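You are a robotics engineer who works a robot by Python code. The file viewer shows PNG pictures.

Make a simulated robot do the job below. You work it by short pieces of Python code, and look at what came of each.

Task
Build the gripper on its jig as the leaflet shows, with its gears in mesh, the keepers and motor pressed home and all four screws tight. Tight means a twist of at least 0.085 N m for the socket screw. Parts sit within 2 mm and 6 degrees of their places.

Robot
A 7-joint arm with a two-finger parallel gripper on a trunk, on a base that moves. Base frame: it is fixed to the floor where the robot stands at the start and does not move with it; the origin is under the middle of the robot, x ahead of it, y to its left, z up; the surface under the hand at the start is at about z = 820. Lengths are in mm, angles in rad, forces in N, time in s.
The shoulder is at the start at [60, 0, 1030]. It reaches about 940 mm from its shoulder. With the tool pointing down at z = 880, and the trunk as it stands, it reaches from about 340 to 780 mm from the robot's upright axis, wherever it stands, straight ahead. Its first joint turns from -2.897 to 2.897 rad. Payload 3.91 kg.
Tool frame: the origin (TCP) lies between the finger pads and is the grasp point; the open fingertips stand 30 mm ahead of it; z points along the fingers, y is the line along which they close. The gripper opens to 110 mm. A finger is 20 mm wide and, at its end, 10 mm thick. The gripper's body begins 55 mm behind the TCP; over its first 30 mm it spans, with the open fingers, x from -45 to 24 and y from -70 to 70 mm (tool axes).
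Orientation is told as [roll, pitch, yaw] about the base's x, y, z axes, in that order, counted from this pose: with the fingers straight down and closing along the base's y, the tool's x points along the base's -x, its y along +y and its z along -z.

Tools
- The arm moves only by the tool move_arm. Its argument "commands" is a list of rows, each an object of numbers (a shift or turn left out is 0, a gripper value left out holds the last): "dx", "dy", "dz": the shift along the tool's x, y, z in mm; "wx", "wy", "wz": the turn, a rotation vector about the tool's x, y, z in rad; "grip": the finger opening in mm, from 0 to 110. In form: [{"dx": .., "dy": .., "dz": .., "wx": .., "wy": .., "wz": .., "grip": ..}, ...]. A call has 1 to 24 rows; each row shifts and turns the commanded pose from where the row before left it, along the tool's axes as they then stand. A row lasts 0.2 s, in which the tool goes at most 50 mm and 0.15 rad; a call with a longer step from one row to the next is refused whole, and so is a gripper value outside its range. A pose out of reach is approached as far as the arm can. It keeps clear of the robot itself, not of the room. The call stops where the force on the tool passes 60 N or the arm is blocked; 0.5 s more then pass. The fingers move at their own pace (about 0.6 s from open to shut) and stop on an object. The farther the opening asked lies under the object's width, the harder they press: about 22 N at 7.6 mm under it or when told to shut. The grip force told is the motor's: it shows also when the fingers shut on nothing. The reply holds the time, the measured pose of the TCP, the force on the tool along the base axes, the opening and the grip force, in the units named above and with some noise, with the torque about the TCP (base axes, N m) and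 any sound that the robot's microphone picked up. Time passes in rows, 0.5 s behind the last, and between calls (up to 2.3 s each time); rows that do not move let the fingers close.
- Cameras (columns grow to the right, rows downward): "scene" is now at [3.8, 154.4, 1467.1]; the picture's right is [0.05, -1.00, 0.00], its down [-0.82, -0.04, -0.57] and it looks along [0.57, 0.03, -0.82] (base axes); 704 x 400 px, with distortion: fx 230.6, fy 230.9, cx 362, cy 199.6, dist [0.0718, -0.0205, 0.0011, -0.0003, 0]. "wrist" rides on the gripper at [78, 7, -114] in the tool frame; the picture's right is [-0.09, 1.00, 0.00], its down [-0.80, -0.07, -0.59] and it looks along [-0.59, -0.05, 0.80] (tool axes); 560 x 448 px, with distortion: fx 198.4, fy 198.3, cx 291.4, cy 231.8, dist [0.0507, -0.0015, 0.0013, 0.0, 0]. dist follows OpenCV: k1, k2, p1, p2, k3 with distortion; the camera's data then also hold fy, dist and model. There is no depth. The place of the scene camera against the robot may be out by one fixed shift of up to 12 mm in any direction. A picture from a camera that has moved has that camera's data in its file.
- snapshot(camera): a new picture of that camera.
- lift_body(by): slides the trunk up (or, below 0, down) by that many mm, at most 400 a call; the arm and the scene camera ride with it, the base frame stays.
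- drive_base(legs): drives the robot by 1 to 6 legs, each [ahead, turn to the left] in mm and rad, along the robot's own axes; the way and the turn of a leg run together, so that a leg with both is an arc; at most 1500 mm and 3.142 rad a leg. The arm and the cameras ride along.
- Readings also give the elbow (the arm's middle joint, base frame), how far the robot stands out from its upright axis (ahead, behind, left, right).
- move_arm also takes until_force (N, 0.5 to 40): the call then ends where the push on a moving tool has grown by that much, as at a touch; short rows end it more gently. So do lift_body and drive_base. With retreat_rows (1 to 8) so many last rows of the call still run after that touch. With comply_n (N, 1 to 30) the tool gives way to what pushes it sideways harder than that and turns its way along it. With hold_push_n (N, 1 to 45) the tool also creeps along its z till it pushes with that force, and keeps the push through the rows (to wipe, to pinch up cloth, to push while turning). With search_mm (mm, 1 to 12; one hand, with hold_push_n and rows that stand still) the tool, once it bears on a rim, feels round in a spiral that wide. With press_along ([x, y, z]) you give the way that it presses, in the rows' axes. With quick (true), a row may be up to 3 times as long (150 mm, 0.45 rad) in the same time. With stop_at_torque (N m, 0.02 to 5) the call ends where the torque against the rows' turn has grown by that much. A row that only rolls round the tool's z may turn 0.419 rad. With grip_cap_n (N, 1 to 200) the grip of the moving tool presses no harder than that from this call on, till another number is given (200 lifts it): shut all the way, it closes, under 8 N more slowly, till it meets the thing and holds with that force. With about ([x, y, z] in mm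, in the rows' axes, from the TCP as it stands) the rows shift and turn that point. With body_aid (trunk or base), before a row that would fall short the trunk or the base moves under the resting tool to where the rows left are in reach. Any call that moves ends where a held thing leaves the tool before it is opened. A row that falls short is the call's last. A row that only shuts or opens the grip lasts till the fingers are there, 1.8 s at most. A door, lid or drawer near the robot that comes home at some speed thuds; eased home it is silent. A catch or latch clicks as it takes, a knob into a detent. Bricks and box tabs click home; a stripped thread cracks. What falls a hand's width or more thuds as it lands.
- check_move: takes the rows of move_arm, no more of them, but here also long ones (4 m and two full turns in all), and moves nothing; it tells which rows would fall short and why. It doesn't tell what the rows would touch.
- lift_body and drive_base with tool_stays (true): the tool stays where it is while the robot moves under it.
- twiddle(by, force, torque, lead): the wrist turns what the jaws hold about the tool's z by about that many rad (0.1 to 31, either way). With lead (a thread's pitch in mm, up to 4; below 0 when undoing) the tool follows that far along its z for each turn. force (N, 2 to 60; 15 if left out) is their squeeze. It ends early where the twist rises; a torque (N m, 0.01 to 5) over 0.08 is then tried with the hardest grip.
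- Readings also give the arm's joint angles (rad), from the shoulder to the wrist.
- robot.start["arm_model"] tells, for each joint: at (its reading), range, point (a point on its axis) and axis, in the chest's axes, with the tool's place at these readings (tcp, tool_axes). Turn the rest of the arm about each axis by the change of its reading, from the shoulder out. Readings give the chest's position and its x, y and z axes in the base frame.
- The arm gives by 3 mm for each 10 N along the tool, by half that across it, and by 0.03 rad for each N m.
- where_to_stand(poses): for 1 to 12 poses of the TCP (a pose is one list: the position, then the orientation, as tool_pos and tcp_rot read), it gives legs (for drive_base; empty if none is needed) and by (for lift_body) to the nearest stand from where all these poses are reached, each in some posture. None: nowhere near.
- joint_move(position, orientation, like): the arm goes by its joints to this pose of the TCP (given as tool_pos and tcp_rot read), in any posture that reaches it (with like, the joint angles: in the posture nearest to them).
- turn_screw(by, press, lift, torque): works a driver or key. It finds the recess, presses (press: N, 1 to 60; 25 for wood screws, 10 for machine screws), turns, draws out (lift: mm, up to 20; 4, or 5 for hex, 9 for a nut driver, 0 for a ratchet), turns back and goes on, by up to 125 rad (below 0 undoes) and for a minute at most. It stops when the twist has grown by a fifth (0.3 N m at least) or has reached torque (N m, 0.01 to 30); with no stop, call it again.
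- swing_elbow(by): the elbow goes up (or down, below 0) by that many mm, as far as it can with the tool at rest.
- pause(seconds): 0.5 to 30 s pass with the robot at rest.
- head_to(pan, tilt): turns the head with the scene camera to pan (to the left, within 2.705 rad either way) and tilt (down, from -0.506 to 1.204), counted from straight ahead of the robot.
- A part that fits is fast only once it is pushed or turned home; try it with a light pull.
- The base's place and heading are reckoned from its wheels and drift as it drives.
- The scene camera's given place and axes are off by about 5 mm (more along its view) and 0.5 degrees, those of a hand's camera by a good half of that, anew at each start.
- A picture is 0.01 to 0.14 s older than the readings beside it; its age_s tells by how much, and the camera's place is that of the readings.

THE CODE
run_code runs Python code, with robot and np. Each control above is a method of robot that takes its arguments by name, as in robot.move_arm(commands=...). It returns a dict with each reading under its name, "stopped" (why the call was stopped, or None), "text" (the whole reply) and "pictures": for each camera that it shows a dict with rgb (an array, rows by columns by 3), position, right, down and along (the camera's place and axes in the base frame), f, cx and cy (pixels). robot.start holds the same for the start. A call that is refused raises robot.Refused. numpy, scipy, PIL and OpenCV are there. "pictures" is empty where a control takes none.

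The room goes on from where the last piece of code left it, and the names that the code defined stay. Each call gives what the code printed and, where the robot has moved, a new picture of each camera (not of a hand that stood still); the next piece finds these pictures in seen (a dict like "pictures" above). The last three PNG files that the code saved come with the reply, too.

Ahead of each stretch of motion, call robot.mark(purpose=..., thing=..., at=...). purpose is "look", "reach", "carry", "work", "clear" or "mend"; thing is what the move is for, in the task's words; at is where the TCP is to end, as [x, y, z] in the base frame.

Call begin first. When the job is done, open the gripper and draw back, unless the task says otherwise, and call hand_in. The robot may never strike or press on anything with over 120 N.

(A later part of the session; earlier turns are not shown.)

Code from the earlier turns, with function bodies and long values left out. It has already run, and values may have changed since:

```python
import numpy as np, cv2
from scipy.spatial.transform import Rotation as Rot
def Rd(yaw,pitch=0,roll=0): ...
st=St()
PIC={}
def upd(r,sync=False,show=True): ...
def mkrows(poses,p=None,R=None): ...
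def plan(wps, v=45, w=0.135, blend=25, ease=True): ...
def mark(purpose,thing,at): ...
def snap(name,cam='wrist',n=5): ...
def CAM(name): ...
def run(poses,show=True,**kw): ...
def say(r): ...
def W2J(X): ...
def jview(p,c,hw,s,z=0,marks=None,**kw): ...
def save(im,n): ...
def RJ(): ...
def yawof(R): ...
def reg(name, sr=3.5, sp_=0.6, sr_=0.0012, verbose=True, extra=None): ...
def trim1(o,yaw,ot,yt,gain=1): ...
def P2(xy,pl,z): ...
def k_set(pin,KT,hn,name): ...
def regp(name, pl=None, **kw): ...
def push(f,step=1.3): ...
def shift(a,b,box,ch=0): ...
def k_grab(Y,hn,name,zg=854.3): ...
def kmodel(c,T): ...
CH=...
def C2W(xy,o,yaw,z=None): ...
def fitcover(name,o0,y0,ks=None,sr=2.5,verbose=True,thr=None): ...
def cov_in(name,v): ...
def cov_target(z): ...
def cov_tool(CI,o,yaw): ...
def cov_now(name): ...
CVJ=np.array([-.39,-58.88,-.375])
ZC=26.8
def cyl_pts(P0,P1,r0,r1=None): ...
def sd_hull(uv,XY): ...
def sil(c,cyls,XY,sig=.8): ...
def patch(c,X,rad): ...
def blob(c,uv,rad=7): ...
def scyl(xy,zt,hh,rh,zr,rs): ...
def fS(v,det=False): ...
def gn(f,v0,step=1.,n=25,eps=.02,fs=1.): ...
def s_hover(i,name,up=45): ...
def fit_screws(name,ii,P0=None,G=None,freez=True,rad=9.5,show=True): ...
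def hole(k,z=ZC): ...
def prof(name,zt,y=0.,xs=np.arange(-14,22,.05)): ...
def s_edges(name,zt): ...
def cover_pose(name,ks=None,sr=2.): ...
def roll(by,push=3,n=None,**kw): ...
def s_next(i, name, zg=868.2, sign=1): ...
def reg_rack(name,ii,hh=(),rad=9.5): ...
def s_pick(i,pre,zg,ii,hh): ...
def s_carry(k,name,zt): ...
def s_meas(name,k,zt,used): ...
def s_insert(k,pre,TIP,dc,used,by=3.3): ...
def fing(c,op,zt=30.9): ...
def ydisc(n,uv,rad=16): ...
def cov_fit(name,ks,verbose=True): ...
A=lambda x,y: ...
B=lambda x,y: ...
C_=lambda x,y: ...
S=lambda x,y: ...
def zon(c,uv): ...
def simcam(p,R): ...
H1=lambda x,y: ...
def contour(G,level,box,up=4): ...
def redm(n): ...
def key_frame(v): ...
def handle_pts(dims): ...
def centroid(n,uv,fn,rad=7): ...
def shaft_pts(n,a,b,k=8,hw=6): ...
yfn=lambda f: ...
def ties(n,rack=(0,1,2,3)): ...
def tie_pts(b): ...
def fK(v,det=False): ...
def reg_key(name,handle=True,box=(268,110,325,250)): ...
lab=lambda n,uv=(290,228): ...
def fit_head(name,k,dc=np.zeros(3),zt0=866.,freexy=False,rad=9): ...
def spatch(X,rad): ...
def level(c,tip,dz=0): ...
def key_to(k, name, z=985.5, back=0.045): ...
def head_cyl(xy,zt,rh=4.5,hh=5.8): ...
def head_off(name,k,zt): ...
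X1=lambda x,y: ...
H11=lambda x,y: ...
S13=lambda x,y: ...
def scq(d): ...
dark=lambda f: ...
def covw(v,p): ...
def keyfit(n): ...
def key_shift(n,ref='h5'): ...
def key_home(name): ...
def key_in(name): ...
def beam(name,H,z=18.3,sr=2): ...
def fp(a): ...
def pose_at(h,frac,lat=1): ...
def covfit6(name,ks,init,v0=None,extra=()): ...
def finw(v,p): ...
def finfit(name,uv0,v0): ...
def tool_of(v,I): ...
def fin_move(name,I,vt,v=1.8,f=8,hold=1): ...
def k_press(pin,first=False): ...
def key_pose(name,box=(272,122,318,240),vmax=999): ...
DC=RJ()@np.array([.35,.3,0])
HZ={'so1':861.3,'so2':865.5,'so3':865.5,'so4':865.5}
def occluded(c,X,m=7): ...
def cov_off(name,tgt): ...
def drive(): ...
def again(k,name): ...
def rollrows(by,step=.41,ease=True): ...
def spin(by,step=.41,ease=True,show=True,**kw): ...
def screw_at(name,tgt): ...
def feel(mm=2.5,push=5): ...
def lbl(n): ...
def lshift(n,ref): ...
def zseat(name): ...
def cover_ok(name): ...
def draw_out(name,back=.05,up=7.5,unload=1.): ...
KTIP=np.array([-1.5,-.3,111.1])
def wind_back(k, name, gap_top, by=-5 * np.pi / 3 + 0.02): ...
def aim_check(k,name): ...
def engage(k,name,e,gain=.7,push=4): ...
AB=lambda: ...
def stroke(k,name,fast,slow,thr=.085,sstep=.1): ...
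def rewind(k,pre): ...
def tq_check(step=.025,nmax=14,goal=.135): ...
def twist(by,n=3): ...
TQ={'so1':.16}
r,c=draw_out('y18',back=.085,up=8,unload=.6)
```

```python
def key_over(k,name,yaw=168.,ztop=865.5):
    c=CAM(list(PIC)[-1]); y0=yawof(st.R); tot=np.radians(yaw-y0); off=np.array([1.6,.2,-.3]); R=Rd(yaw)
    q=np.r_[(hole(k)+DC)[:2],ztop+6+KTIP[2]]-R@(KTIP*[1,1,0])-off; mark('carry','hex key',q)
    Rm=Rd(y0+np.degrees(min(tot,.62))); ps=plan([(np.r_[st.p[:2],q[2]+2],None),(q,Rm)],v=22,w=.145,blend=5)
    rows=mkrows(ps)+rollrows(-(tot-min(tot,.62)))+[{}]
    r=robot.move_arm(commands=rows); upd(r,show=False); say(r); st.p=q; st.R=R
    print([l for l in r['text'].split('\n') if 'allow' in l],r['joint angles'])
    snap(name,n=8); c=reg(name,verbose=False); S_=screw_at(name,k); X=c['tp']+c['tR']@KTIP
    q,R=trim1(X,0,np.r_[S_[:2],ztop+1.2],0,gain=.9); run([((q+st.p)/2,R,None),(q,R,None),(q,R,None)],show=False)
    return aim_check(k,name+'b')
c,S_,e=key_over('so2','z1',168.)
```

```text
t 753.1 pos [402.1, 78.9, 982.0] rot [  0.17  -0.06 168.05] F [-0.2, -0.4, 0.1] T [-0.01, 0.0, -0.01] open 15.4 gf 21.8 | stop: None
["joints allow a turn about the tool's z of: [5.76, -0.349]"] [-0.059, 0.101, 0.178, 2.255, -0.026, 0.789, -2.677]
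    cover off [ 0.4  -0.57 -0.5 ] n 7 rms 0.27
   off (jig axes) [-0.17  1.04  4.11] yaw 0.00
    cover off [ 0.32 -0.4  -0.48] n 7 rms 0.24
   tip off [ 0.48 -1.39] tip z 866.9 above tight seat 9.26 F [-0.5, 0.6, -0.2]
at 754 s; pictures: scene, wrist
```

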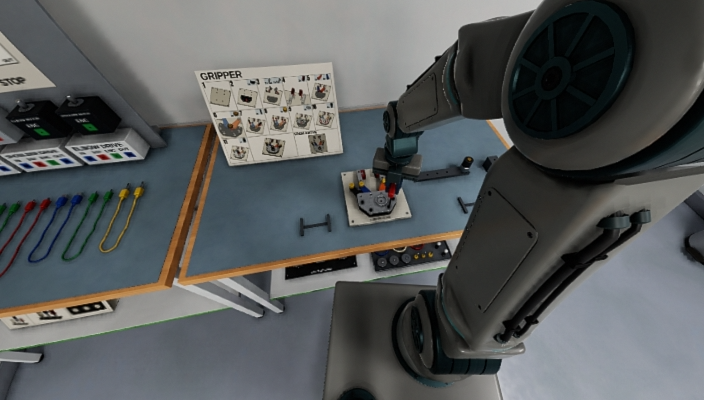

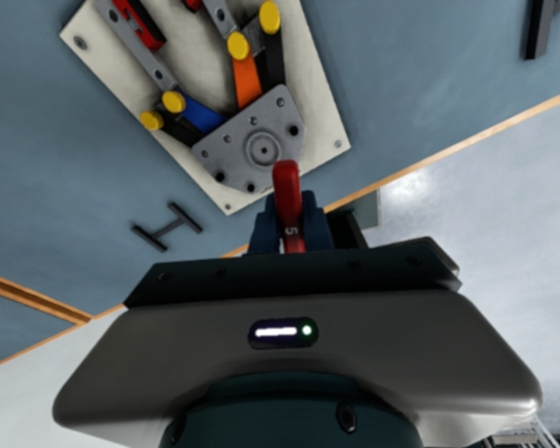

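```python
def fine(k,name,e,tol=.85,n=2):
    for i in range(n):
        if np.linalg.norm(e)<tol: break
        run([(st.p-np.r_[e*.65,0],st.R.copy(),None)],show=False); c,S_,e=aim_check(k,name+'f%d'%i)
    return e
def first_engage(k,name,e,gain=.6,push=4):
    d=st.R.T@np.r_[-e*gain,0]; rows=[{'dx':float(d[0]),'dy':float(d[1])},{},{}]+rollrows(1.1,.11,ease=False)+[{}]
    p0=st.p-np.r_[e*gain,0]; X=p0+st.R@AB(); r=robot.move_arm(commands=rows,hold_push_n=push,about=AB()); upd(r,show=False); say(r)
    st.R=st.R@Rot.from_rotvec([0,0,1.1]).as_matrix(); st.p=np.r_[(X-st.R@AB())[:2],st.mp[2]]
    return aim_check(k,name)
e=fine('so2','z2',e)
if np.linalg.norm(e)<1.1: c,S_,e=first_engage('so2','z3',e)
```

```text
cover off [ 0.4  -0.42 -0.44] n 7 rms 0.26
   tip off [-0.55 -0.13] tip z 867.72 above tight seat 10.1 F [0.2, 0.4, -1.1]
t 757.3 pos [399.5, 77.7, 976.1] rot [ -0.17  -0.34 104.85] F [0.7, 1.3, -0.6] T [0.13, -0.08, -0.02] open 15.4 gf 22.5 | stop: None
    cover off [ 0.33 -0.51  0.17] n 4 rms 0.15
   tip off [ 0.06 -0.15] tip z 863.8 above tight seat 5.85 F [0.7, 1.3, -0.6]
at 757 s; pictures: scene, wrist
```

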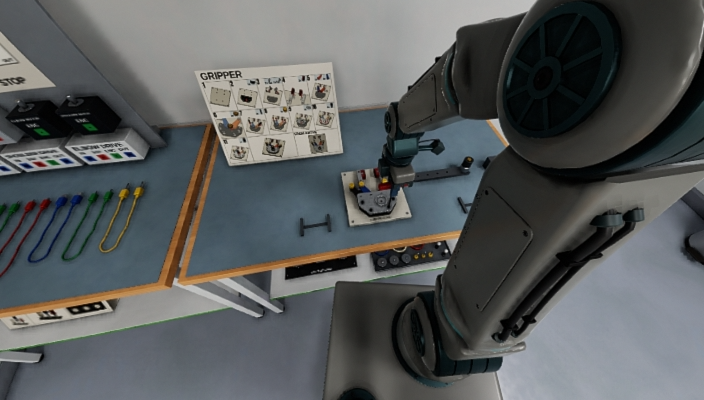

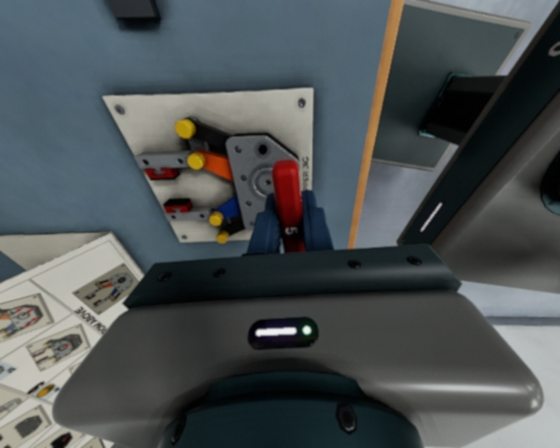

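```python
import re
def allow():
    l=[l for l in st.r['text'].split('\n') if 'allow' in l]; return float(l[0].split('[')[1].split(',')[0]) if l else 2.95-st.r['joint angles'][6]
def stroke(k,name,by=None,thr=.1,step=.33,wait=0):
    by=min(allow()-.33,2.75-st.r['joint angles'][6]) if by is None else by
    ch=[{}]*wait+rollrows(by,step); y0=st.r['tcp_rot'][2]; R0_=st.R.copy(); X=st.p+R0_@AB()
    r=robot.move_arm(commands=ch,hold_push_n=4,about=AB(),stop_at_torque=thr); upd(r,show=False); done=by
    if r['stopped']:
        m=re.search(r'row (\d+)',r['stopped']); est=sum(x.get('wz',0) for x in ch[:int(m.group(1))]) if m else by; d=-(r['tcp_rot'][2]-y0); done=d+2*np.pi*np.round((est-d)/(2*np.pi))
    else: st.R=R0_@Rot.from_rotvec([0,0,by]).as_matrix(); st.p=np.r_[(X-st.R@AB())[:2],st.mp[2]]
    say(r); print('   turned %.2f'%done,r['joint angles']); aim_check(k,name); return r,done
r,dn=stroke('so2','z4',wait=3)
```

```text
t 761.4 pos [399.4, 80.6, 972.8] rot [   0.17    0.46 -144.44] F [0.9, 0.0, 3.3] T [0.11, -0.12, -0.01] open 15.4 gf 21.5 | stop: None
   turned 4.35 [-0.469, 0.115, -0.25, 2.274, 0.042, 0.749, 2.712]
    cover off [ 0.34 -0.25 -0.59] n 8 rms 0.28
   tip off [-0.65  0.72] tip z 861.95 above tight seat 4.23 F [0.9, 0.0, 3.3]
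at 761 s; pictures: scene, wrist
```

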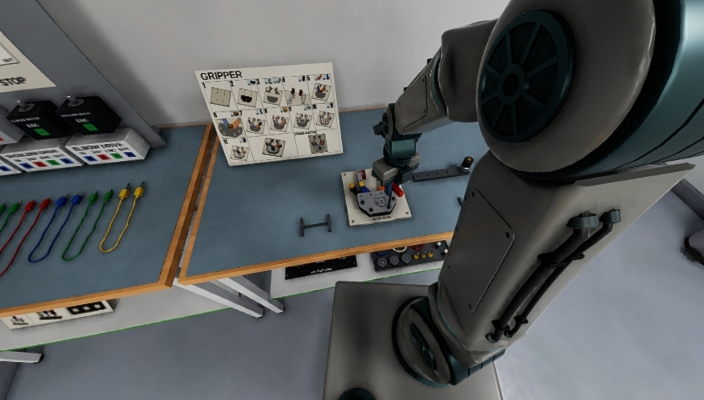

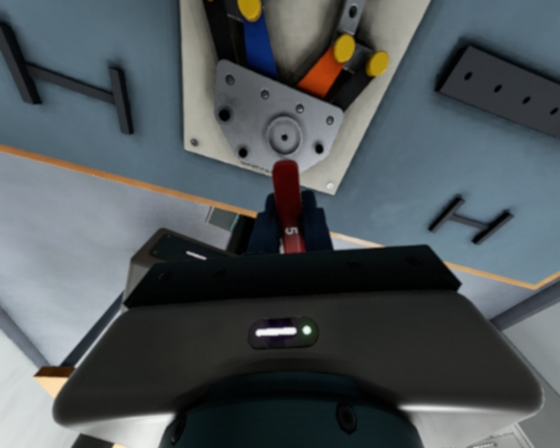

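```python
def cycle(k,pre):
    g=rewind(k,pre)
    if g is None: return None
    r,dn=stroke(k,pre+'s'); g2=CAM(pre+'s')['tp'][2]-zseat(pre+'s'); print('== gap',round(g,2),'->',round(g2,2),'stopped' if r['stopped'] else ''); return r
r=cycle('so2','z5')
```

```text
eased [1.0, 0.6, 0.1] [0.16, -0.09, -0.02]
t 763.3 pos [398.2, 78.7, 979.3] rot [  -0.11    0.   -141.75] F [-0.4, -0.5, -0.7] T [0.02, -0.02, -0.04] open 15.4 gf 22.3 | stop: None
    ['mean force: [-0.08, -0.15, -0.83]']
reg z5a [31  0 18 25] med 0.05 dp [-0.66 -1.3   0.52] [-0.05  0.04  0.  ] sd [0.27 0.28 0.16] tp-cmd [ 0.29 -0.34 -0.8 ]
    cover off [ 0.16 -0.42 -0.52] n 8 rms 0.26
    cover off [ 0.31 -0.4  -0.64] n 7 rms 0.26
   off (jig axes) [-0.18  0.45  0.91] yaw 0.00
    cover off [ 0.3  -0.44 -0.6 ] n 7 rms 0.22
   tip off [-1.03  0.85] tip z 867.16 above tight seat 9.5 F [0.4, 0.5, -1.2]
t 769.3 pos [400.0, 80.3, 973.6] rot [  0.     0.29 154.35] F [1.4, 0.3, 3.8] T [0.0, -0.12, 0.03] open 15.4 gf 21.8 | stop: None
    cover off [ 0.3  -0.29 -0.57] n 7 rms 0.25
   tip off [-0.17  0.6 ] tip z 861.83 above tight seat 4.19 F [1.4, 0.3, 3.8]
gap before 4.227967588526212 now 4.186849059900737
t 773.3 pos [398.2, 80.4, 971.9] rot [   0.      0.34 -142.61] F [1.0, -0.6, 3.9] T [-0.04, -0.04, 0.01] open 15.4 gf 21.8 | stop: None
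   turned 5.18 [-0.457, 0.119, -0.239, 2.274, 0.044, 0.749, 2.677]
    cover off [ 0.15 -0.36 -0.6 ] n 8 rms 0.27
   tip off [-0.95  0.8 ] tip z 861.05 above tight seat 3.34 F [1.0, -0.6, 3.9]
== gap 4.19 -> 3.34
at 773 s; pictures: scene, wrist
```

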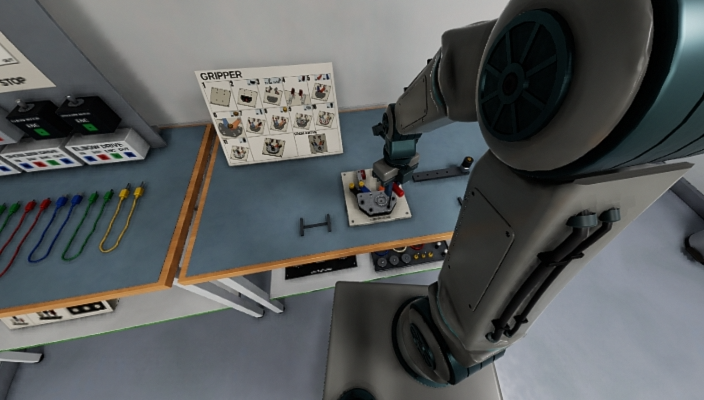

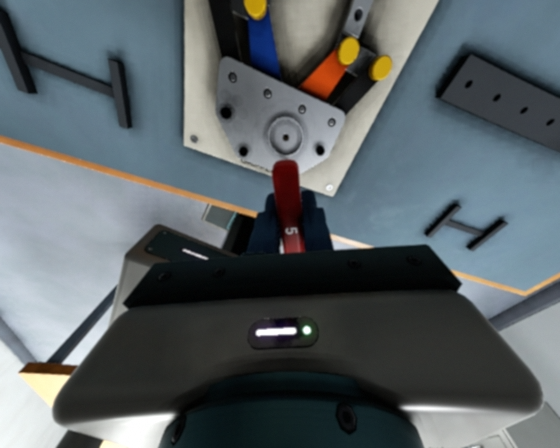

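```python
for i in range(2):
    r=cycle('so2','z6%d'%i)
    if r is None or r['stopped']: break
```

```text
eased [1.8, -1.2, 0.1] [-0.04, -0.15, -0.02]
t 775.2 pos [398.3, 79.2, 978.3] rot [   0.06    0.   -139.46] F [-0.4, -0.3, -0.7] T [0.02, 0.0, -0.01] open 15.4 gf 22.2 | stop: None
    ['mean force: [0.27, -0.17, -0.32]']
reg z60a [32  0 18 24] med 0.05 dp [0.8  0.04 1.04] [-0.01 -0.01 -0.  ] sd [0.23 0.21 0.16] tp-cmd [ 0.49  0.27 -0.63]
    cover off [ 0.18 -0.36 -0.62] n 8 rms 0.27
    cover off [ 0.3  -0.43 -0.61] n 7 rms 0.26
   off (jig axes) [-1.43  0.5   2.22] yaw 0.00
    cover off [ 0.37 -0.38 -0.62] n 7 rms 0.26
   tip off [-0.64  0.41] tip z 865.47 above tight seat 7.8 F [0.5, -0.9, -0.3]
t 781.0 pos [399.5, 80.0, 975.7] rot [  0.34   0.11 156.53] F [0.3, 0.0, 3.1] T [-0.05, 0.02, -0.02] open 15.4 gf 22.1 | stop: None
    cover off [ 0.33 -0.42 -0.45] n 7 rms 0.27
   tip off [-0.67 -0.3 ] tip z 864.57 above tight seat 6.91 F [0.3, 0.0, 3.1]
gap before 3.3357160436009963 now 6.914018854058213
at 781 s; pictures: scene, wrist
```

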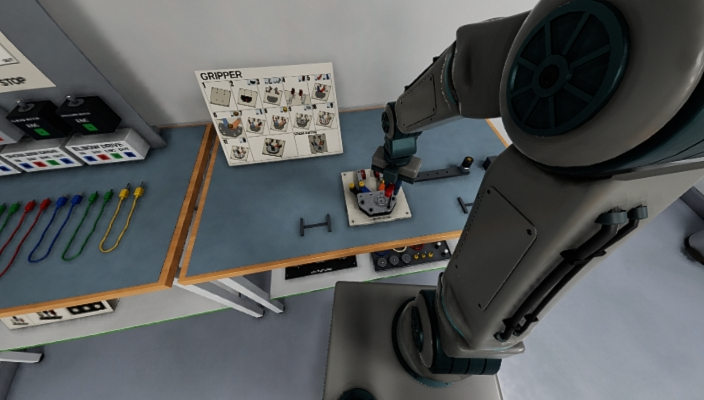

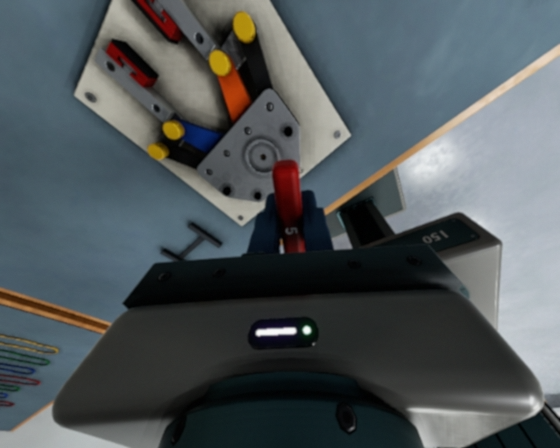

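```python
BIAS=RJ()[:2,:2]@np.array([-.2,.45])
c,S_,e=aim_check('so2','z7'); c,S_,e=first_engage('so2','z8',e-BIAS,gain=.9)
g=c['tp'][2]-zseat('z8')
if g<6.0: r,dn=stroke('so2','z9',wait=2 if g>4.3 else 0)
```

```text
cover off [ 0.33 -0.42 -0.45] n 7 rms 0.27
   tip off [-0.67 -0.29] tip z 864.57 above tight seat 6.91 F [0.3, 0.0, 3.1]
t 784.3 pos [397.8, 79.1, 971.8] rot [-0.29  0.17 93.33] F [1.2, -0.5, 4.0] T [0.03, -0.13, -0.02] open 15.4 gf 22.1 | stop: None
    cover off [-0.01 -0.62  0.29] n 2 rms 0.18
   tip off [0.1  0.06] tip z 860.53 above tight seat 2.82 F [1.2, -0.5, 4.0]
t 787.6 pos [400.1, 82.2, 971.6] rot [  -0.06   -0.06 -143.01] F [1.3, -0.1, 3.4] T [-0.04, 0.01, 0.05] open 15.4 gf 21.9 | stop: None
   turned 4.13 [-0.459, 0.124, -0.239, 2.269, 0.042, 0.754, 2.688]
    cover off [ 0.11 -0.35 -0.53] n 8 rms 0.27
   tip off [-0.83  0.78] tip z 860.35 above tight seat 2.68 F [1.3, -0.1, 3.4]
at 788 s; pictures: scene, wrist
```

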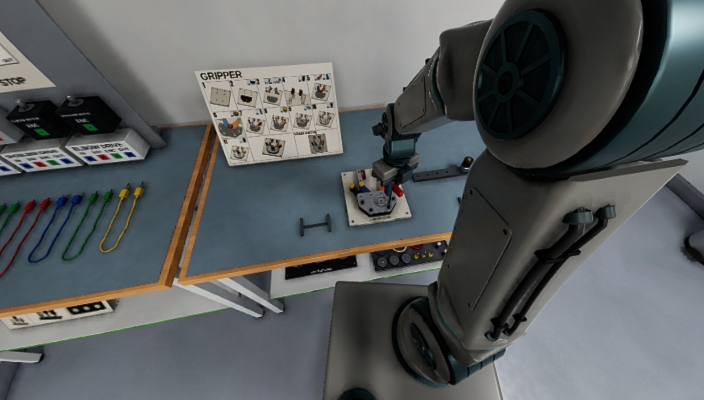

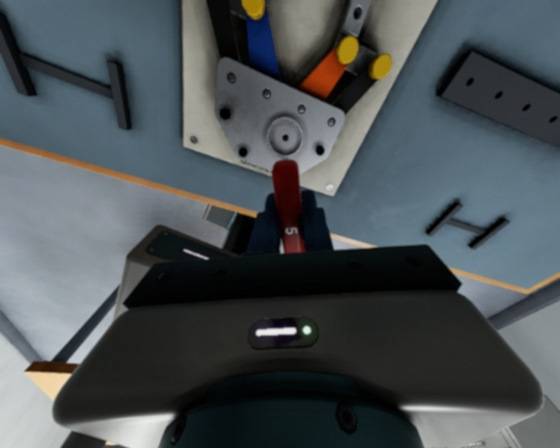

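```python
def cycle(k,pre):
    last=list(PIC)[-1]; gap=CAM(last)['tp'][2]-zseat(last)
    r,c=draw_out(pre+'a',up=6.5)
    S_=screw_at(pre+'a',k); off=np.linalg.norm((S_-hole(k)-DC)[:2]); h=c['tp'][2]-zseat(pre+'a')-gap
    fz=[float(x) for x in r['text'].split('mean force: [')[1].split(']')[0].split(',')][2] if 'mean force' in r['text'] else r['ft_force'][2]
    if r['stopped'] or off>1.3 or h<4.6 or fz<-1.5: print('CHECK',off,h,fz); return None
    c,S_,e=wind_back(k,pre+'c',861.3+gap)
    if np.linalg.norm(e-BIAS)>2.0: print('AIM',e); return None
    c,S_,e=engage(k,pre+'e',e-BIAS); g=c['tp'][2]-zseat(pre+'e')
    if g>gap+2.5:
        c,S_,e=first_engage(k,pre+'g',e-BIAS,gain=.9); g=c['tp'][2]-zseat(pre+'g')
        if g>gap+2.5: print('NOT IN',g,gap); return None
    r,dn=stroke(k,pre+'s',wait=2 if g>gap+1 else 0); g2=CAM(pre+'s')['tp'][2]-zseat(pre+'s'); print('== gap',round(gap,2),'->',round(g2,2),'stopped' if r['stopped'] else ''); return r
for i in range(2):
    r=cycle('so2','z10%d'%i)
    if r is None or r['stopped']: break
```

```text
eased [0.3, 0.2, 0.1] [0.02, -0.02, -0.02]
t 789.5 pos [399.7, 81.3, 978.7] rot [   0.      0.   -140.03] F [-0.1, 0.3, -1.4] T [0.02, 0.0, -0.03] open 15.4 gf 22.3 | stop: None
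    ['mean force: [0.06, -0.12, -0.65]']
reg z100a [32  0 18 22] med 0.04 dp [ 0.13 -0.7  -0.02] [-0.04  0.01 -0.05] sd [0.22 0.26 0.15] tp-cmd [ 1.76  1.47 -0.75]
    cover off [ 0.21 -0.32 -0.54] n 8 rms 0.27
    cover off [ 0.39 -0.49 -0.49] n 7 rms 0.27
   off (jig axes) [-0.8   0.47  1.58] yaw 0.00
    cover off [ 0.33 -0.31 -0.66] n 7 rms 0.27
   tip off [0.33 0.61] tip z 865.18 above tight seat 7.58 F [-0.7, 0.1, -1.4]
t 795.3 pos [400.5, 79.4, 971.0] rot [  0.17   0.   155.79] F [0.5, 0.4, 2.8] T [-0.01, -0.06, 0.01] open 15.4 gf 22.9 | stop: None
    cover off [ 0.3  -0.34 -0.63] n 7 rms 0.28
   tip off [-0.07  0.71] tip z 860.12 above tight seat 2.55 F [0.5, 0.4, 2.8]
t 799.2 pos [399.5, 79.5, 970.1] rot [  -0.23    0.46 -142.15] F [1.5, 0.9, 5.2] T [0.07, -0.05, -0.01] open 15.4 gf 22.5 | stop: None
   turned 5.20 [-0.456, 0.122, -0.241, 2.274, 0.051, 0.744, 2.662]
    cover off [ 0.23 -0.36 -0.55] n 8 rms 0.25
   tip off [-0.81  0.68] tip z 859.28 above tight seat 1.64 F [1.5, 0.9, 5.2]
== gap 2.68 -> 1.64 
eased [1.4, 0.5, 0.1] [0.12, -0.1, -0.01]
t 801.3 pos [399.6, 78.1, 977.2] rot [  -0.11    0.17 -139.23] F [-0.4, -0.2, 0.1] T [0.02, -0.01, 0.03] open 15.4 gf 21.6 | stop: None
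    ['mean force: [-0.45, 0.12, -0.71]']
reg z101a [32  0 18 22] med 0.04 dp [ 0.99 -1.    0.37] [-0.02 -0.01  0.01] sd [0.23 0.23 0.15] tp-cmd [ 1.86 -1.46 -0.58]
    cover off [ 0.22 -0.36 -0.56] n 8 rms 0.27
    cover off [ 0.4  -0.55 -0.6 ] n 7 rms 0.3
   off (jig axes) [-1.16  1.15  2.06] yaw 0.00
    cover off [ 0.23 -0.36 -0.72] n 7 rms 0.25
   tip off [-0.52 -0.4 ] tip z 863.99 above tight seat 6.48 F [0.5, -0.9, -1.0]
t 807.0 pos [399.6, 78.5, 970.4] rot [ -0.23   0.23 156.65] F [2.0, -0.8, 2.7] T [0.0, -0.13, 0.01] open 15.4 gf 22.0 | stop: None
    cover off [ 0.34 -0.37 -0.6 ] n 7 rms 0.29
   tip off [-0.24  0.42] tip z 859.14 above tight seat 1.65 F [2.0, -0.8, 2.7]
t 811.1 pos [399.3, 79.9, 969.8] rot [   0.29    0.11 -142.55] F [1.2, 0.1, 3.6] T [0.12, -0.17, 0.03] open 15.4 gf 22.1 | stop: None
   turned 5.22 [-0.461, 0.122, -0.239, 2.278, 0.042, 0.74, 2.681]
    cover off [ 0.26 -0.37 -0.53] n 8 rms 0.26
   tip off [-1.08  0.67] tip z 858.35 above tight seat 0.8 F [1.2, 0.1, 3.6]
== gap 1.64 -> 0.8
at 811 s; pictures: scene, wrist
```

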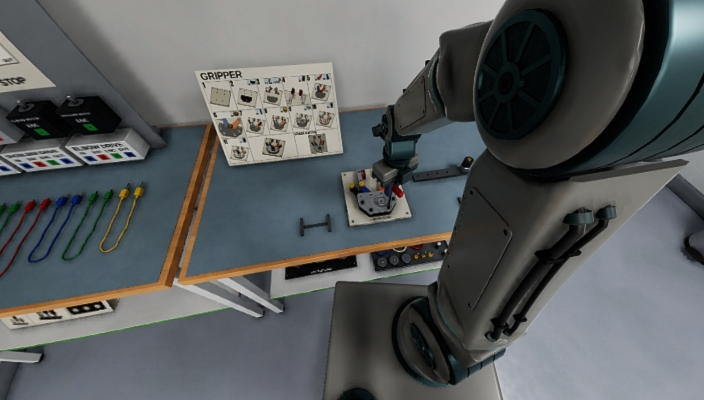

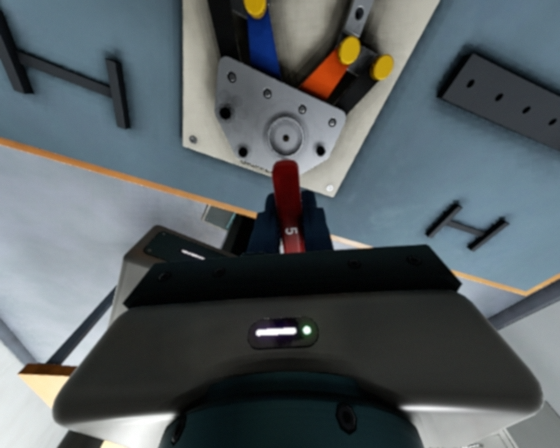

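```python
print(st.p, yawof(st.R), st.r.get('joints'), st.r.get('opening'))
print(list(st.r.keys()))
```

```text
[399.05  81.04 969.8 ] -142.1448606263106 None 15.4
['stopped', 'text', 't', 'tool_pos', 'tcp_rot', 'ft_force', 'ft_torque', 'opening', 'grasp_force', 'joint angles', 'elbow', "joints allow a turn about the tool's z of", 'trunk travel left (down, up)', 'robot x, y, heading', 'stands out', 'chest position', 'chest axes', 'head pan, tilt', 'pictures']
at 811 s; pictures: none, as the robot has not moved
```

```python
print(list(PIC)[-5:])
mark('work','socket screw', st.p)
r=cycle('so2','z102')
```

```text
['z101a', 'z101c', 'z101cb', 'z101e', 'z101s']
eased [1.5, 0.3, -2.2] [0.08, -0.09, -0.01]
t 813.1 pos [398.9, 80.3, 975.9] rot [   0.     0.  -139.4] F [-0.3, 0.3, -0.7] T [0.02, 0.01, -0.02] open 15.4 gf 21.5 | stop: None
    ['mean force: [-0.27, -0.07, -1.0]']
reg z102a [32  0 18 22] med 0.05 dp [-0.04 -1.7   0.6 ] [-0.05  0.   -0.06] sd [0.22 0.28 0.15] tp-cmd [ 0.86 -0.7  -1.44]
    cover off [ 0.2  -0.35 -0.61] n 8 rms 0.27
    cover off [ 0.39 -0.39 -0.5 ] n 7 rms 0.25
   off (jig axes) [-1.18  0.26  1.54] yaw 0.00
    cover off [ 0.24 -0.42 -0.62] n 7 rms 0.23
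   tip off [-0.29  0.18] tip z 863.27 above tight seat 5.81 F [-0.5, 0.0, -0.5]
t 818.7 pos [400.3, 79.8, 969.8] rot [  0.34   0.06 156.53] F [0.9, -0.6, 2.2] T [-0.12, -0.05, -0.02] open 15.4 gf 22.4 | stop: None
    cover off [ 0.42 -0.4  -0.63] n 7 rms 0.25
   tip off [-0.31  0.63] tip z 858.15 above tight seat 0.73 F [0.9, -0.6, 2.2]
t 821.5 pos [396.0, 80.7, 969.1] rot [  0.06  -0.29 -17.19] F [-0.1, 0.0, -0.8] T [0.0, 0.0, -0.02] open 15.4 gf 22.0 | stop: stopped in row 11: the torque grew by the amount asked; the commanded pose is now the measured one
   turned 3.03 [-0.279, 0.117, -0.047, 2.283, 0.005, 0.74, 0.529]
    cover off [ 0.12 -0.2  -0.37] n 5 rms 0.23
   tip off [-0.43 -0.5 ] tip z 857.73 above tight seat 0.27 F [-0.1, 0.0, -0.8]
== gap 0.8 -> 0.27 stopped
at 821 s; pictures: scene, wrist
```

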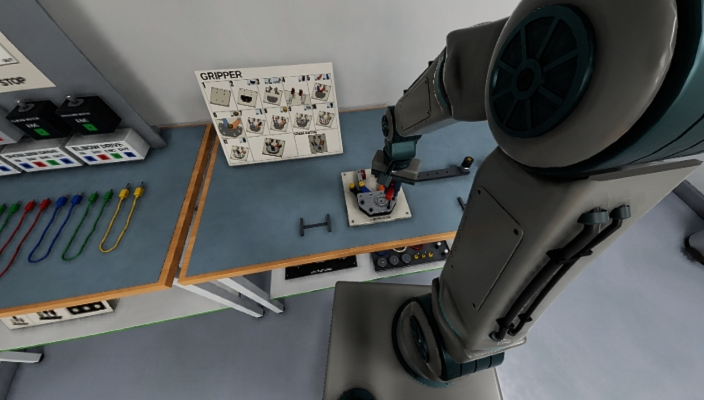

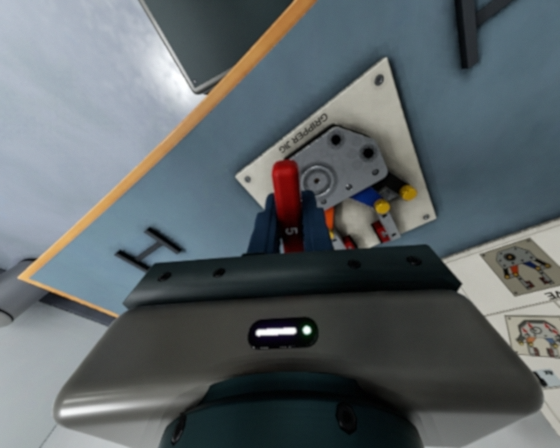

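```python
T=twist(.3)
print(st.r['joint angles'])
if abs(T)<.12: T=twist(.25)
print(st.r['joint angles'])
c,S_,e=aim_check('so2','z103')
```

```text
twist [0.15, 0.2, 0.15] 0.167 [] [1.1, -0.8, 0.0]
[-0.304, 0.119, -0.072, 2.279, 0.009, 0.742, 0.824]
[-0.304, 0.119, -0.072, 2.279, 0.009, 0.742, 0.824]
    cover off [-0.03 -0.49 -0.53] n 5 rms 0.16
   tip off [-0.53 -0.45] tip z 858.02 above tight seat 0.46 F [1.1, -0.8, 0.0]
at 824 s; pictures: scene, wrist
```

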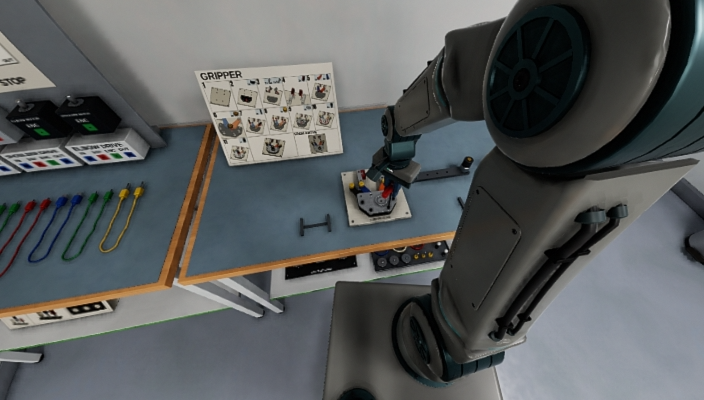

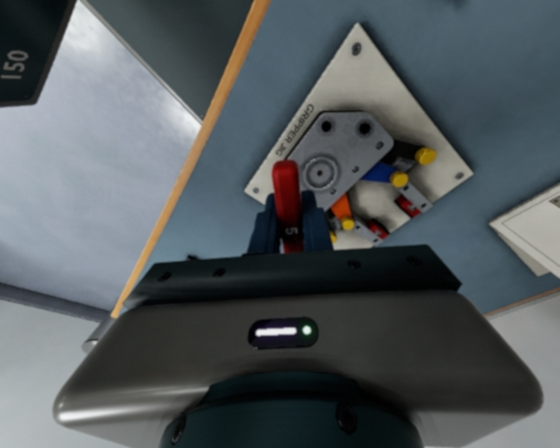

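```python
HZ['so2']=861.3
mark('clear','socket screw', st.p+[0,0,9])
r,c=draw_out('z104',back=.085,up=8,unload=.6)
print(r['text'][:900])
S_=screw_at('z104','so2'); print(S_, S_-hole('so2')-DC)
print(HZ)
print(yawof(st.R), st.r['joint angles'])
```

```text
eased [0.0, -0.9, 1.6] [-0.01, 0.06, 0.02]
t 825.7 pos [397.5, 80.1, 978.2] rot [  0.17   0.06 -29.51] F [-0.7, 0.0, -0.7] T [-0.02, 0.0, 0.0] open 15.4 gf 21.9 | stop: None
    ['mean force: [0.2, -0.05, -0.7]']
reg z104 [ 6 14 36  0] med 0.04 dp [0.36 0.16 0.49] [-0.   -0.01 -0.1 ] sd [0.42 0.24 0.26] tp-cmd [ 2.03  0.62 -0.04]
t: 825.7
tool_pos: [397.5, 80.1, 978.2]
tcp_rot: [0.003, 0.001, -0.515]
ft_force: [-0.7, 0.0, -0.7]
mean force: [0.2, -0.05, -0.7]
ft_torque: [-0.02, 0.0, 0.0]
opening: 15.4
grasp_force: 21.9
joint angles: [-0.293, 0.101, -0.065, 2.269, 0.014, 0.768, 0.733]
elbow: [132.7, 23.3, 1406.0]
joints allow a turn about the tool's z of: [2.269, -3.84]
trunk travel left (down, up): [-478.0, 132.0]
robot x, y, heading: [-1.7, -0.4, 0.003]
stands out: [451.0, 250.0, 258.0, 258.0]
chest position: [-0.8, 0.0, 1033.9]
chest axes: [[1.0, 0.0001, 0.0], [-0.0001, 1.0, 0.0], [0.0, 0.0, 1.0]]
head pan, tilt: [0.052, 0.969]
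    cover off [-0.01 -0.07 -0.6 ] n 5 rms 0.12
[399.39  79.62 855.5 ] [-0.26  0.09  0.  ]
{'so1': 861.3, 'so2': 861.3, 'so3': 861.3, 'so4': 865.5}
-29.507456720334513 [-0.293, 0.101, -0.065, 2.269, 0.014, 0.768, 0.733]
at 826 s; pictures: scene, wrist
```

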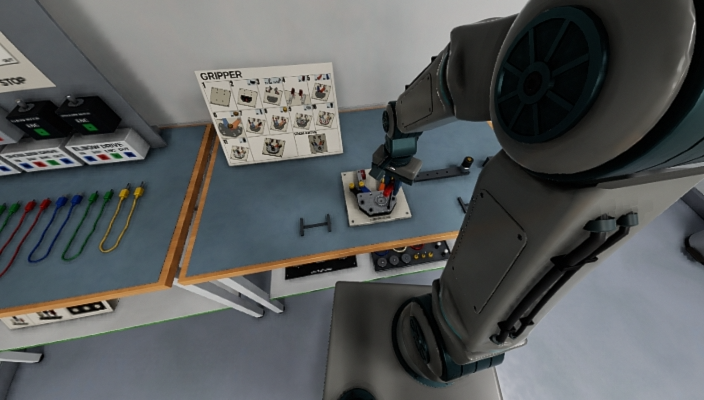

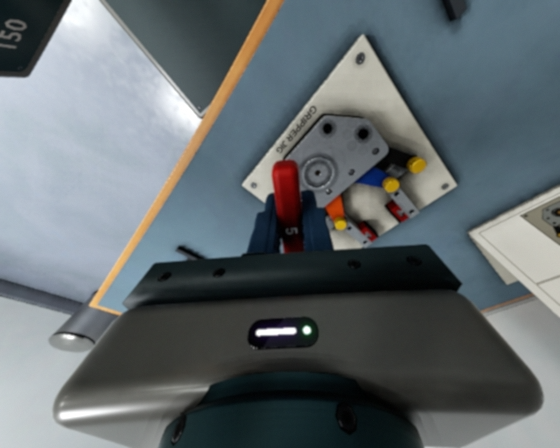

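```python
print(hole('so4')+DC, hole('so2')+DC)
c,S_,e=key_over('so4','z105',yaw=165.)
print(st.r['joint angles'], e)
```

```text
[412.32 162.13 855.5 ] [399.65  79.52 855.5 ]
t 829.2 pos [414.9, 163.0, 983.1] rot [  0.29  -0.11 165.01] F [1.5, -1.3, -0.3] T [-0.01, -0.02, -0.01] open 15.4 gf 22.2 | stop: None
["joints allow a turn about the tool's z of: [5.585, -0.698]"] [-0.014, 0.209, 0.459, 2.133, -0.127, 0.827, -2.327]
    cover off [ 0.2  -0.29 -0.53] n 8 rms 0.32
   off (jig axes) [0.26 1.12 4.71] yaw 0.00
    cover off [ 0.28 -0.35 -0.61] n 8 rms 0.33
   tip off [-0.7  -0.94] tip z 866.28 above tight seat 8.84 F [-0.3, 0.6, -1.2]
[-0.019, 0.215, 0.459, 2.145, -0.131, 0.812, -2.316] [-1.07  0.47]
at 830 s; pictures: scene, wrist
```

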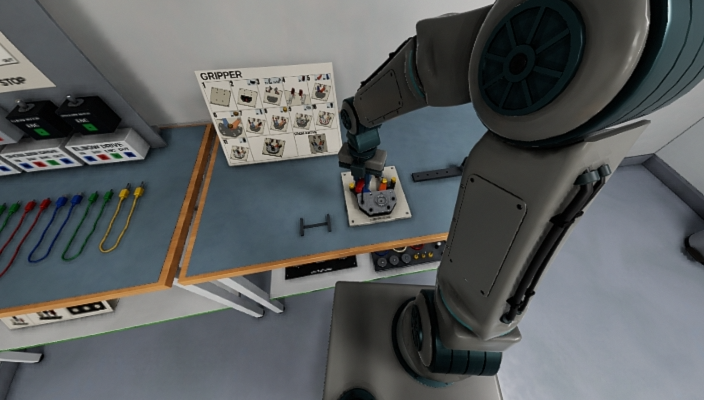

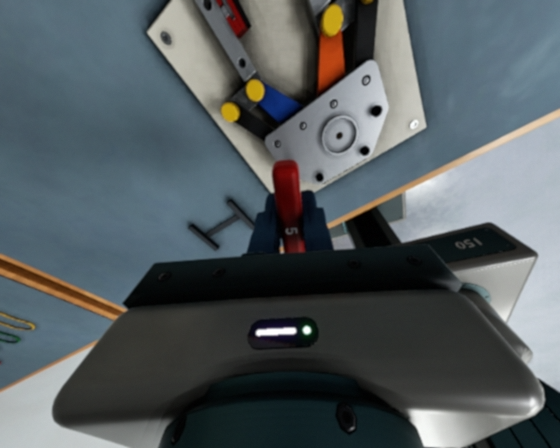

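```python
mark('work','socket screw', st.p-[0,0,4])
print('BIAS',BIAS)
e=fine('so4','z106',e)
c,S_,e=first_engage('so4','z107',e)
print(st.r['joint angles'])
```

```text
BIAS [0.4  0.29]
    cover off [ 0.17 -0.39 -0.52] n 8 rms 0.33
   tip off [0.26 0.1 ] tip z 865.87 above tight seat 8.43 F [0.0, -0.5, 1.1]
t 833.8 pos [412.7, 160.4, 974.7] rot [ -0.06   0.17 101.81] F [0.0, 0.3, 2.9] T [0.01, -0.02, 0.02] open 15.4 gf 21.8 | stop: None
    cover off [ 0.16 -0.53 -0.32] n 8 rms 0.25
   tip off [ 0.36 -0.16] tip z 862.39 above tight seat 4.8 F [0.0, 0.3, 2.9]
[-0.162, 0.206, 0.295, 2.155, -0.086, 0.792, -1.264]
at 834 s; pictures: scene, wrist
```

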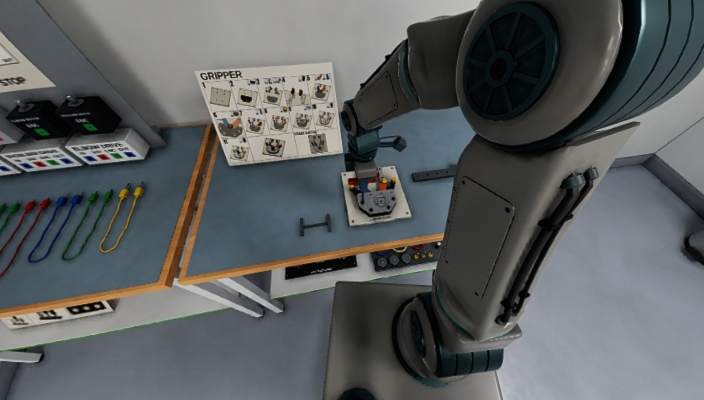

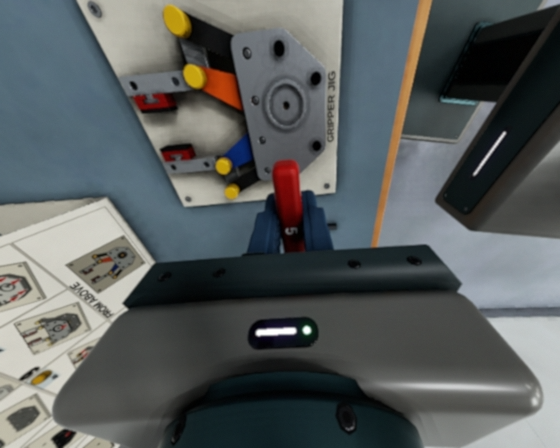

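```python
r,dn=stroke('so4','z108s',wait=1)
if not r['stopped']:
    r=cycle('so4','z109')
```

```text
t 837.2 pos [412.6, 162.7, 973.0] rot [   0.23    0.   -128.29] F [0.0, -1.0, 2.4] T [-0.04, -0.04, 0.0] open 15.4 gf 21.8 | stop: None
   turned 4.01 [-0.665, 0.208, -0.253, 2.152, 0.068, 0.785, 2.606]
    cover off [ 0.12 -0.36  0.28] n 5 rms 0.25
   tip off [-0.71  0.6 ] tip z 861.6 above tight seat 4.03 F [0.0, -1.0, 2.4]
eased [-0.8, -0.9, 1.1] [0.03, 0.08, -0.01]
t 839.1 pos [412.6, 163.6, 980.0] rot [   0.17   -0.06 -125.25] F [0.5, 0.0, 0.1] T [-0.02, 0.0, 0.01] open 15.4 gf 22.2 | stop: None
    ['mean force: [-0.47, 0.48, -0.64]']
reg z109a [34 23  0 11] med 0.07 dp [-0.28 -0.11  1.38] [-0.02  0.09  0.08] sd [0.34 0.31 0.23] tp-cmd [ 1.56  1.05 -1.76]
    cover off [ 0.1  -0.59  0.21] n 5 rms 0.3
    cover off [ 0.42 -0.78  0.32] n 7 rms 0.32
   off (jig axes) [-1.47  0.42  1.05] yaw 0.00
    cover off [ 0.39 -0.58  0.19] n 7 rms 0.32
   tip off [-0.27  0.12] tip z 865.61 above tight seat 8.2 F [0.0, 0.4, -0.9]
t 845.1 pos [412.6, 161.9, 972.1] rot [ -0.06  -0.11 170.74] F [-0.3, 0.1, 3.7] T [0.04, 0.01, 0.02] open 15.4 gf 22.4 | stop: None
    cover off [ 0.35 -0.66  0.4 ] n 7 rms 0.3
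   tip off [-0.05  0.61] tip z 861.49 above tight seat 4.08 F [-0.3, 0.1, 3.7]
t 849.0 pos [411.9, 161.4, 972.6] rot [  -0.11    0.4  -125.08] F [0.9, 1.8, 4.4] T [0.08, 0.02, 0.03] open 15.4 gf 22.7 | stop: None
   turned 5.16 [-0.653, 0.208, -0.246, 2.157, 0.079, 0.78, 2.539]
    cover off [ 0.16 -0.59  0.58] n 5 rms 0.27
   tip off [-0.82  0.47] tip z 860.71 above tight seat 3.18 F [0.9, 1.8, 4.4]
== gap 4.03 -> 3.18
at 849 s; pictures: scene, wrist
```

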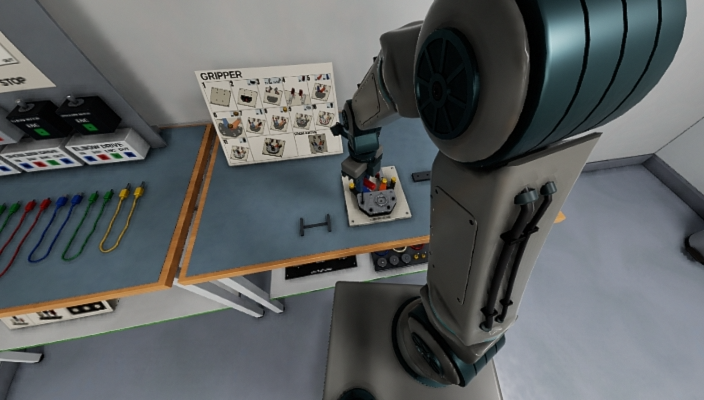

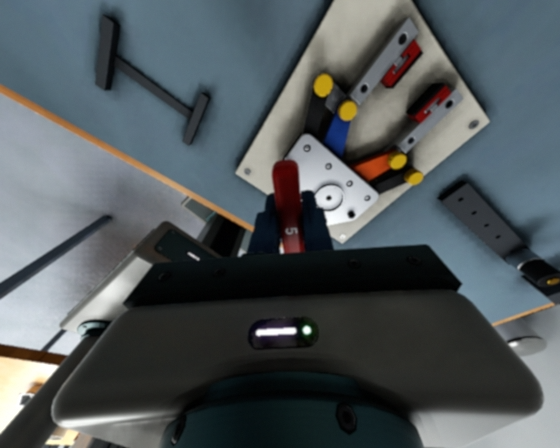

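```python
for i in range(3):
    r=cycle('so4','z11%d'%i)
    if r is None or r['stopped']: break
```

```text
eased [-0.8, 0.1, -0.3] [0.04, 0.01, 0.01]
t 851.0 pos [413.3, 162.3, 978.3] rot [  -0.06    0.29 -122.15] F [-0.2, 0.2, -0.4] T [-0.01, -0.02, -0.03] open 15.4 gf 22.3 | stop: None
    ['mean force: [0.37, 0.78, -0.55]']
reg z110a [34 25  0  9] med 0.05 dp [ 1.31 -0.62 -1.36] [-0.05 -0.02  0.01] sd [0.25 0.42 0.22] tp-cmd [ 2.45 -0.1  -2.7 ]
    cover off [ 0.33 -0.55  0.45] n 5 rms 0.26
    cover off [ 0.43 -0.66  0.54] n 7 rms 0.31
   off (jig axes) [-1.44  0.08  2.  ] yaw 0.00
    cover off [ 0.24 -0.72  0.47] n 7 rms 0.32
   tip off [ 0.31 -0.04] tip z 864.49 above tight seat 7.08 F [-0.3, 0.4, -0.3]
t 856.6 pos [414.2, 162.4, 972.2] rot [ -0.11  -0.11 173.72] F [1.4, -0.5, 2.9] T [-0.03, -0.05, -0.03] open 15.4 gf 21.9 | stop: None
    cover off [ 0.39 -0.72  0.52] n 7 rms 0.3
   tip off [-0.3   0.84] tip z 860.7 above tight seat 3.31 F [1.4, -0.5, 2.9]
t 860.4 pos [411.4, 164.4, 970.4] rot [   0.17    0.11 -124.9 ] F [0.3, 0.7, 4.9] T [-0.01, -0.04, 0.0] open 15.4 gf 22.0 | stop: None
   turned 5.21 [-0.661, 0.211, -0.25, 2.154, 0.072, 0.782, 2.545]
    cover off [ 0.41 -0.59  0.54] n 5 rms 0.29
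   tip off [-0.68  0.42] tip z 859.78 above tight seat 2.22 F [0.3, 0.7, 4.9]
== gap 3.18 -> 2.22 
eased [1.9, -0.1, 1.4] [0.0, -0.04, 0.0]
t 862.3 pos [412.5, 163.6, 976.9] rot [   0.29    0.   -122.21] F [-1.1, -0.6, -0.4] T [-0.01, 0.0, 0.0] open 15.4 gf 21.5 | stop: None
    ['mean force: [0.67, -0.52, -0.34]']
reg z111a [33 25  0  9] med 0.04 dp [-0.19 -0.47 -0.65] [-0.04  0.02  0.03] sd [0.23 0.38 0.21] tp-cmd [ 1.35  0.52 -1.26]
    cover off [ 0.15 -0.54  0.38] n 5 rms 0.27
    cover off [ 0.38 -0.59  0.43] n 7 rms 0.33
   off (jig axes) [-1.57 -0.64  1.27] yaw 0.00
    cover off [ 0.21 -0.62  0.46] n 7 rms 0.31
   tip off [-0.04  0.28] tip z 864.28 above tight seat 6.87 F [0.1, -0.2, -1.0]
t 868.4 pos [413.8, 162.1, 970.9] rot [ -0.06  -0.11 174.01] F [0.0, 0.2, 2.6] T [-0.01, -0.06, -0.05] open 15.4 gf 21.5 | stop: None
    cover off [ 0.3  -0.67  0.42] n 7 rms 0.27
   tip off [-0.15  0.83] tip z 859.83 above tight seat 2.39 F [0.0, 0.2, 2.6]
t 872.3 pos [411.9, 161.9, 970.2] rot [   0.06    0.29 -124.5 ] F [-0.1, 1.0, 3.2] T [0.12, -0.01, 0.0] open 15.4 gf 22.0 | stop: None
   turned 5.21 [-0.66, 0.211, -0.253, 2.157, 0.079, 0.777, 2.529]
    cover off [ 0.08 -0.75  0.45] n 5 rms 0.3
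   tip off [-0.93  0.63] tip z 859.04 above tight seat 1.47 F [-0.1, 1.0, 3.2]
== gap 2.22 -> 1.47 
eased [-0.2, 0.6, -0.1] [0.02, -0.03, -0.02]
t 874.5 pos [412.6, 162.2, 976.4] rot [   0.11    0.17 -121.58] F [-0.1, 0.9, -0.2] T [0.0, -0.02, -0.02] open 15.4 gf 21.6 | stop: None
    ['mean force: [0.25, 0.09, -0.53]']
reg z112a [34 25  0  9] med 0.04 dp [-0.22 -0.25 -0.14] [-0.02  0.04  0.02] sd [0.25 0.33 0.2 ] tp-cmd [ 0.26 -1.47 -1.25]
    cover off [ 0.36 -0.61  0.45] n 5 rms 0.31
    cover off [ 0.31 -0.66  0.48] n 7 rms 0.34
   off (jig axes) [-2.36  1.1   0.89] yaw 0.00
    cover off [ 0.34 -0.66  0.53] n 7 rms 0.31
   tip off [ 0.4  -0.73] tip z 863.39 above tight seat 5.95 F [0.8, -0.3, -1.5]
t 880.2 pos [412.8, 161.0, 970.6] rot [  0.     0.17 174.18] F [0.8, 0.2, 3.7] T [0.02, -0.07, 0.02] open 15.4 gf 22.1 | stop: None
    cover off [ 0.24 -0.83  0.76] n 7 rms 0.28
   tip off [-0.07  0.73] tip z 858.83 above tight seat 1.42 F [0.8, 0.2, 3.7]
t 884.1 pos [412.0, 162.2, 969.4] rot [  -0.23    0.11 -123.99] F [-0.3, 0.4, 4.0] T [0.07, -0.02, -0.01] open 15.4 gf 21.9 | stop: None
   turned 5.21 [-0.656, 0.215, -0.255, 2.154, 0.086, 0.782, 2.512]
    cover off [ 0.08 -0.81  0.66] n 5 rms 0.28
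   tip off [-0.72  0.35] tip z 858.11 above tight seat 0.58 F [-0.3, 0.4, 4.0]
== gap 1.47 -> 0.58
at 884 s; pictures: scene, wrist
```

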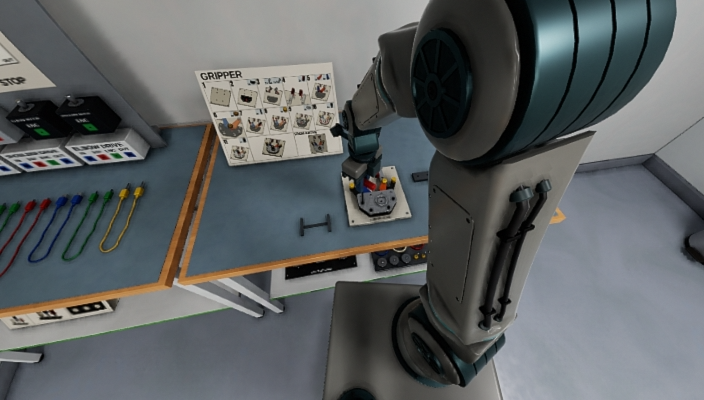

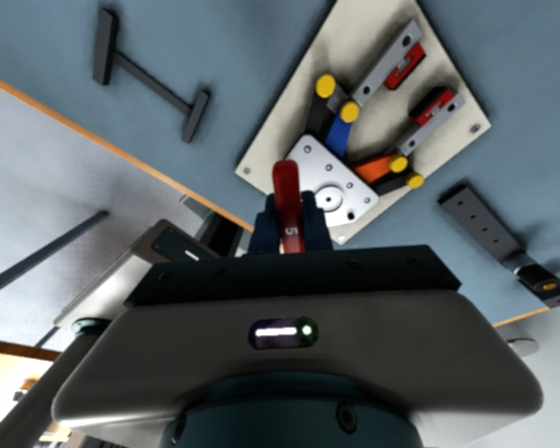

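```python
r=cycle('so4','z113')
print(st.r['joint angles'])
```

```text
eased [-0.2, 1.1, 1.4] [0.03, 0.01, -0.01]
t 886.3 pos [411.5, 162.3, 974.9] rot [  -0.23    0.06 -121.12] F [1.0, 0.4, -1.2] T [0.01, 0.01, 0.0] open 15.4 gf 22.1 | stop: None
    ['mean force: [-0.36, -0.26, -0.28]']
reg z113a [32 25  0  9] med 0.04 dp [ 0.38 -1.08 -0.15] [-0.05 -0.02  0.01] sd [0.23 0.44 0.2 ] tp-cmd [ 1.2  -0.75 -2.36]
    cover off [ 0.25 -0.67  0.9 ] n 5 rms 0.27
    cover off [ 0.29 -0.8   0.62] n 7 rms 0.33
   off (jig axes) [-1.38 -0.09  1.13] yaw 0.00
    cover off [ 0.41 -0.83  0.66] n 7 rms 0.3
   tip off [-0.94  0.36] tip z 863.45 above tight seat 6.04 F [0.3, -0.4, -2.3]
t 892.2 pos [411.6, 163.0, 969.3] rot [  0.06   0.17 175.04] F [-0.3, 0.2, 3.1] T [0.04, 0.04, -0.04] open 15.4 gf 21.9 | stop: None
    cover off [ 0.34 -0.9   0.74] n 7 rms 0.29
   tip off [-0.16  0.78] tip z 858.11 above tight seat 0.68 F [-0.3, 0.2, 3.1]
t 895.0 pos [410.3, 162.9, 969.9] rot [ -0.23  -0.23 -10.94] F [0.4, -0.1, 1.1] T [-0.03, 0.01, 0.01] open 15.4 gf 21.8 | stop: stopped in row 12: the torque grew by the amount asked; the commanded pose is now the measured one
   turned 3.25 [-0.415, 0.204, 0.026, 2.162, -0.014, 0.775, 0.641]
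    cover off [-0.14  0.04  0.16] n 4 rms 0.28
   tip off [-0.1  -0.96] tip z 857.61 above tight seat 0.12 F [0.4, -0.1, 1.1]
== gap 0.58 -> 0.12 stopped
[-0.415, 0.204, 0.026, 2.162, -0.014, 0.775, 0.641]
at 895 s; pictures: scene, wrist
```

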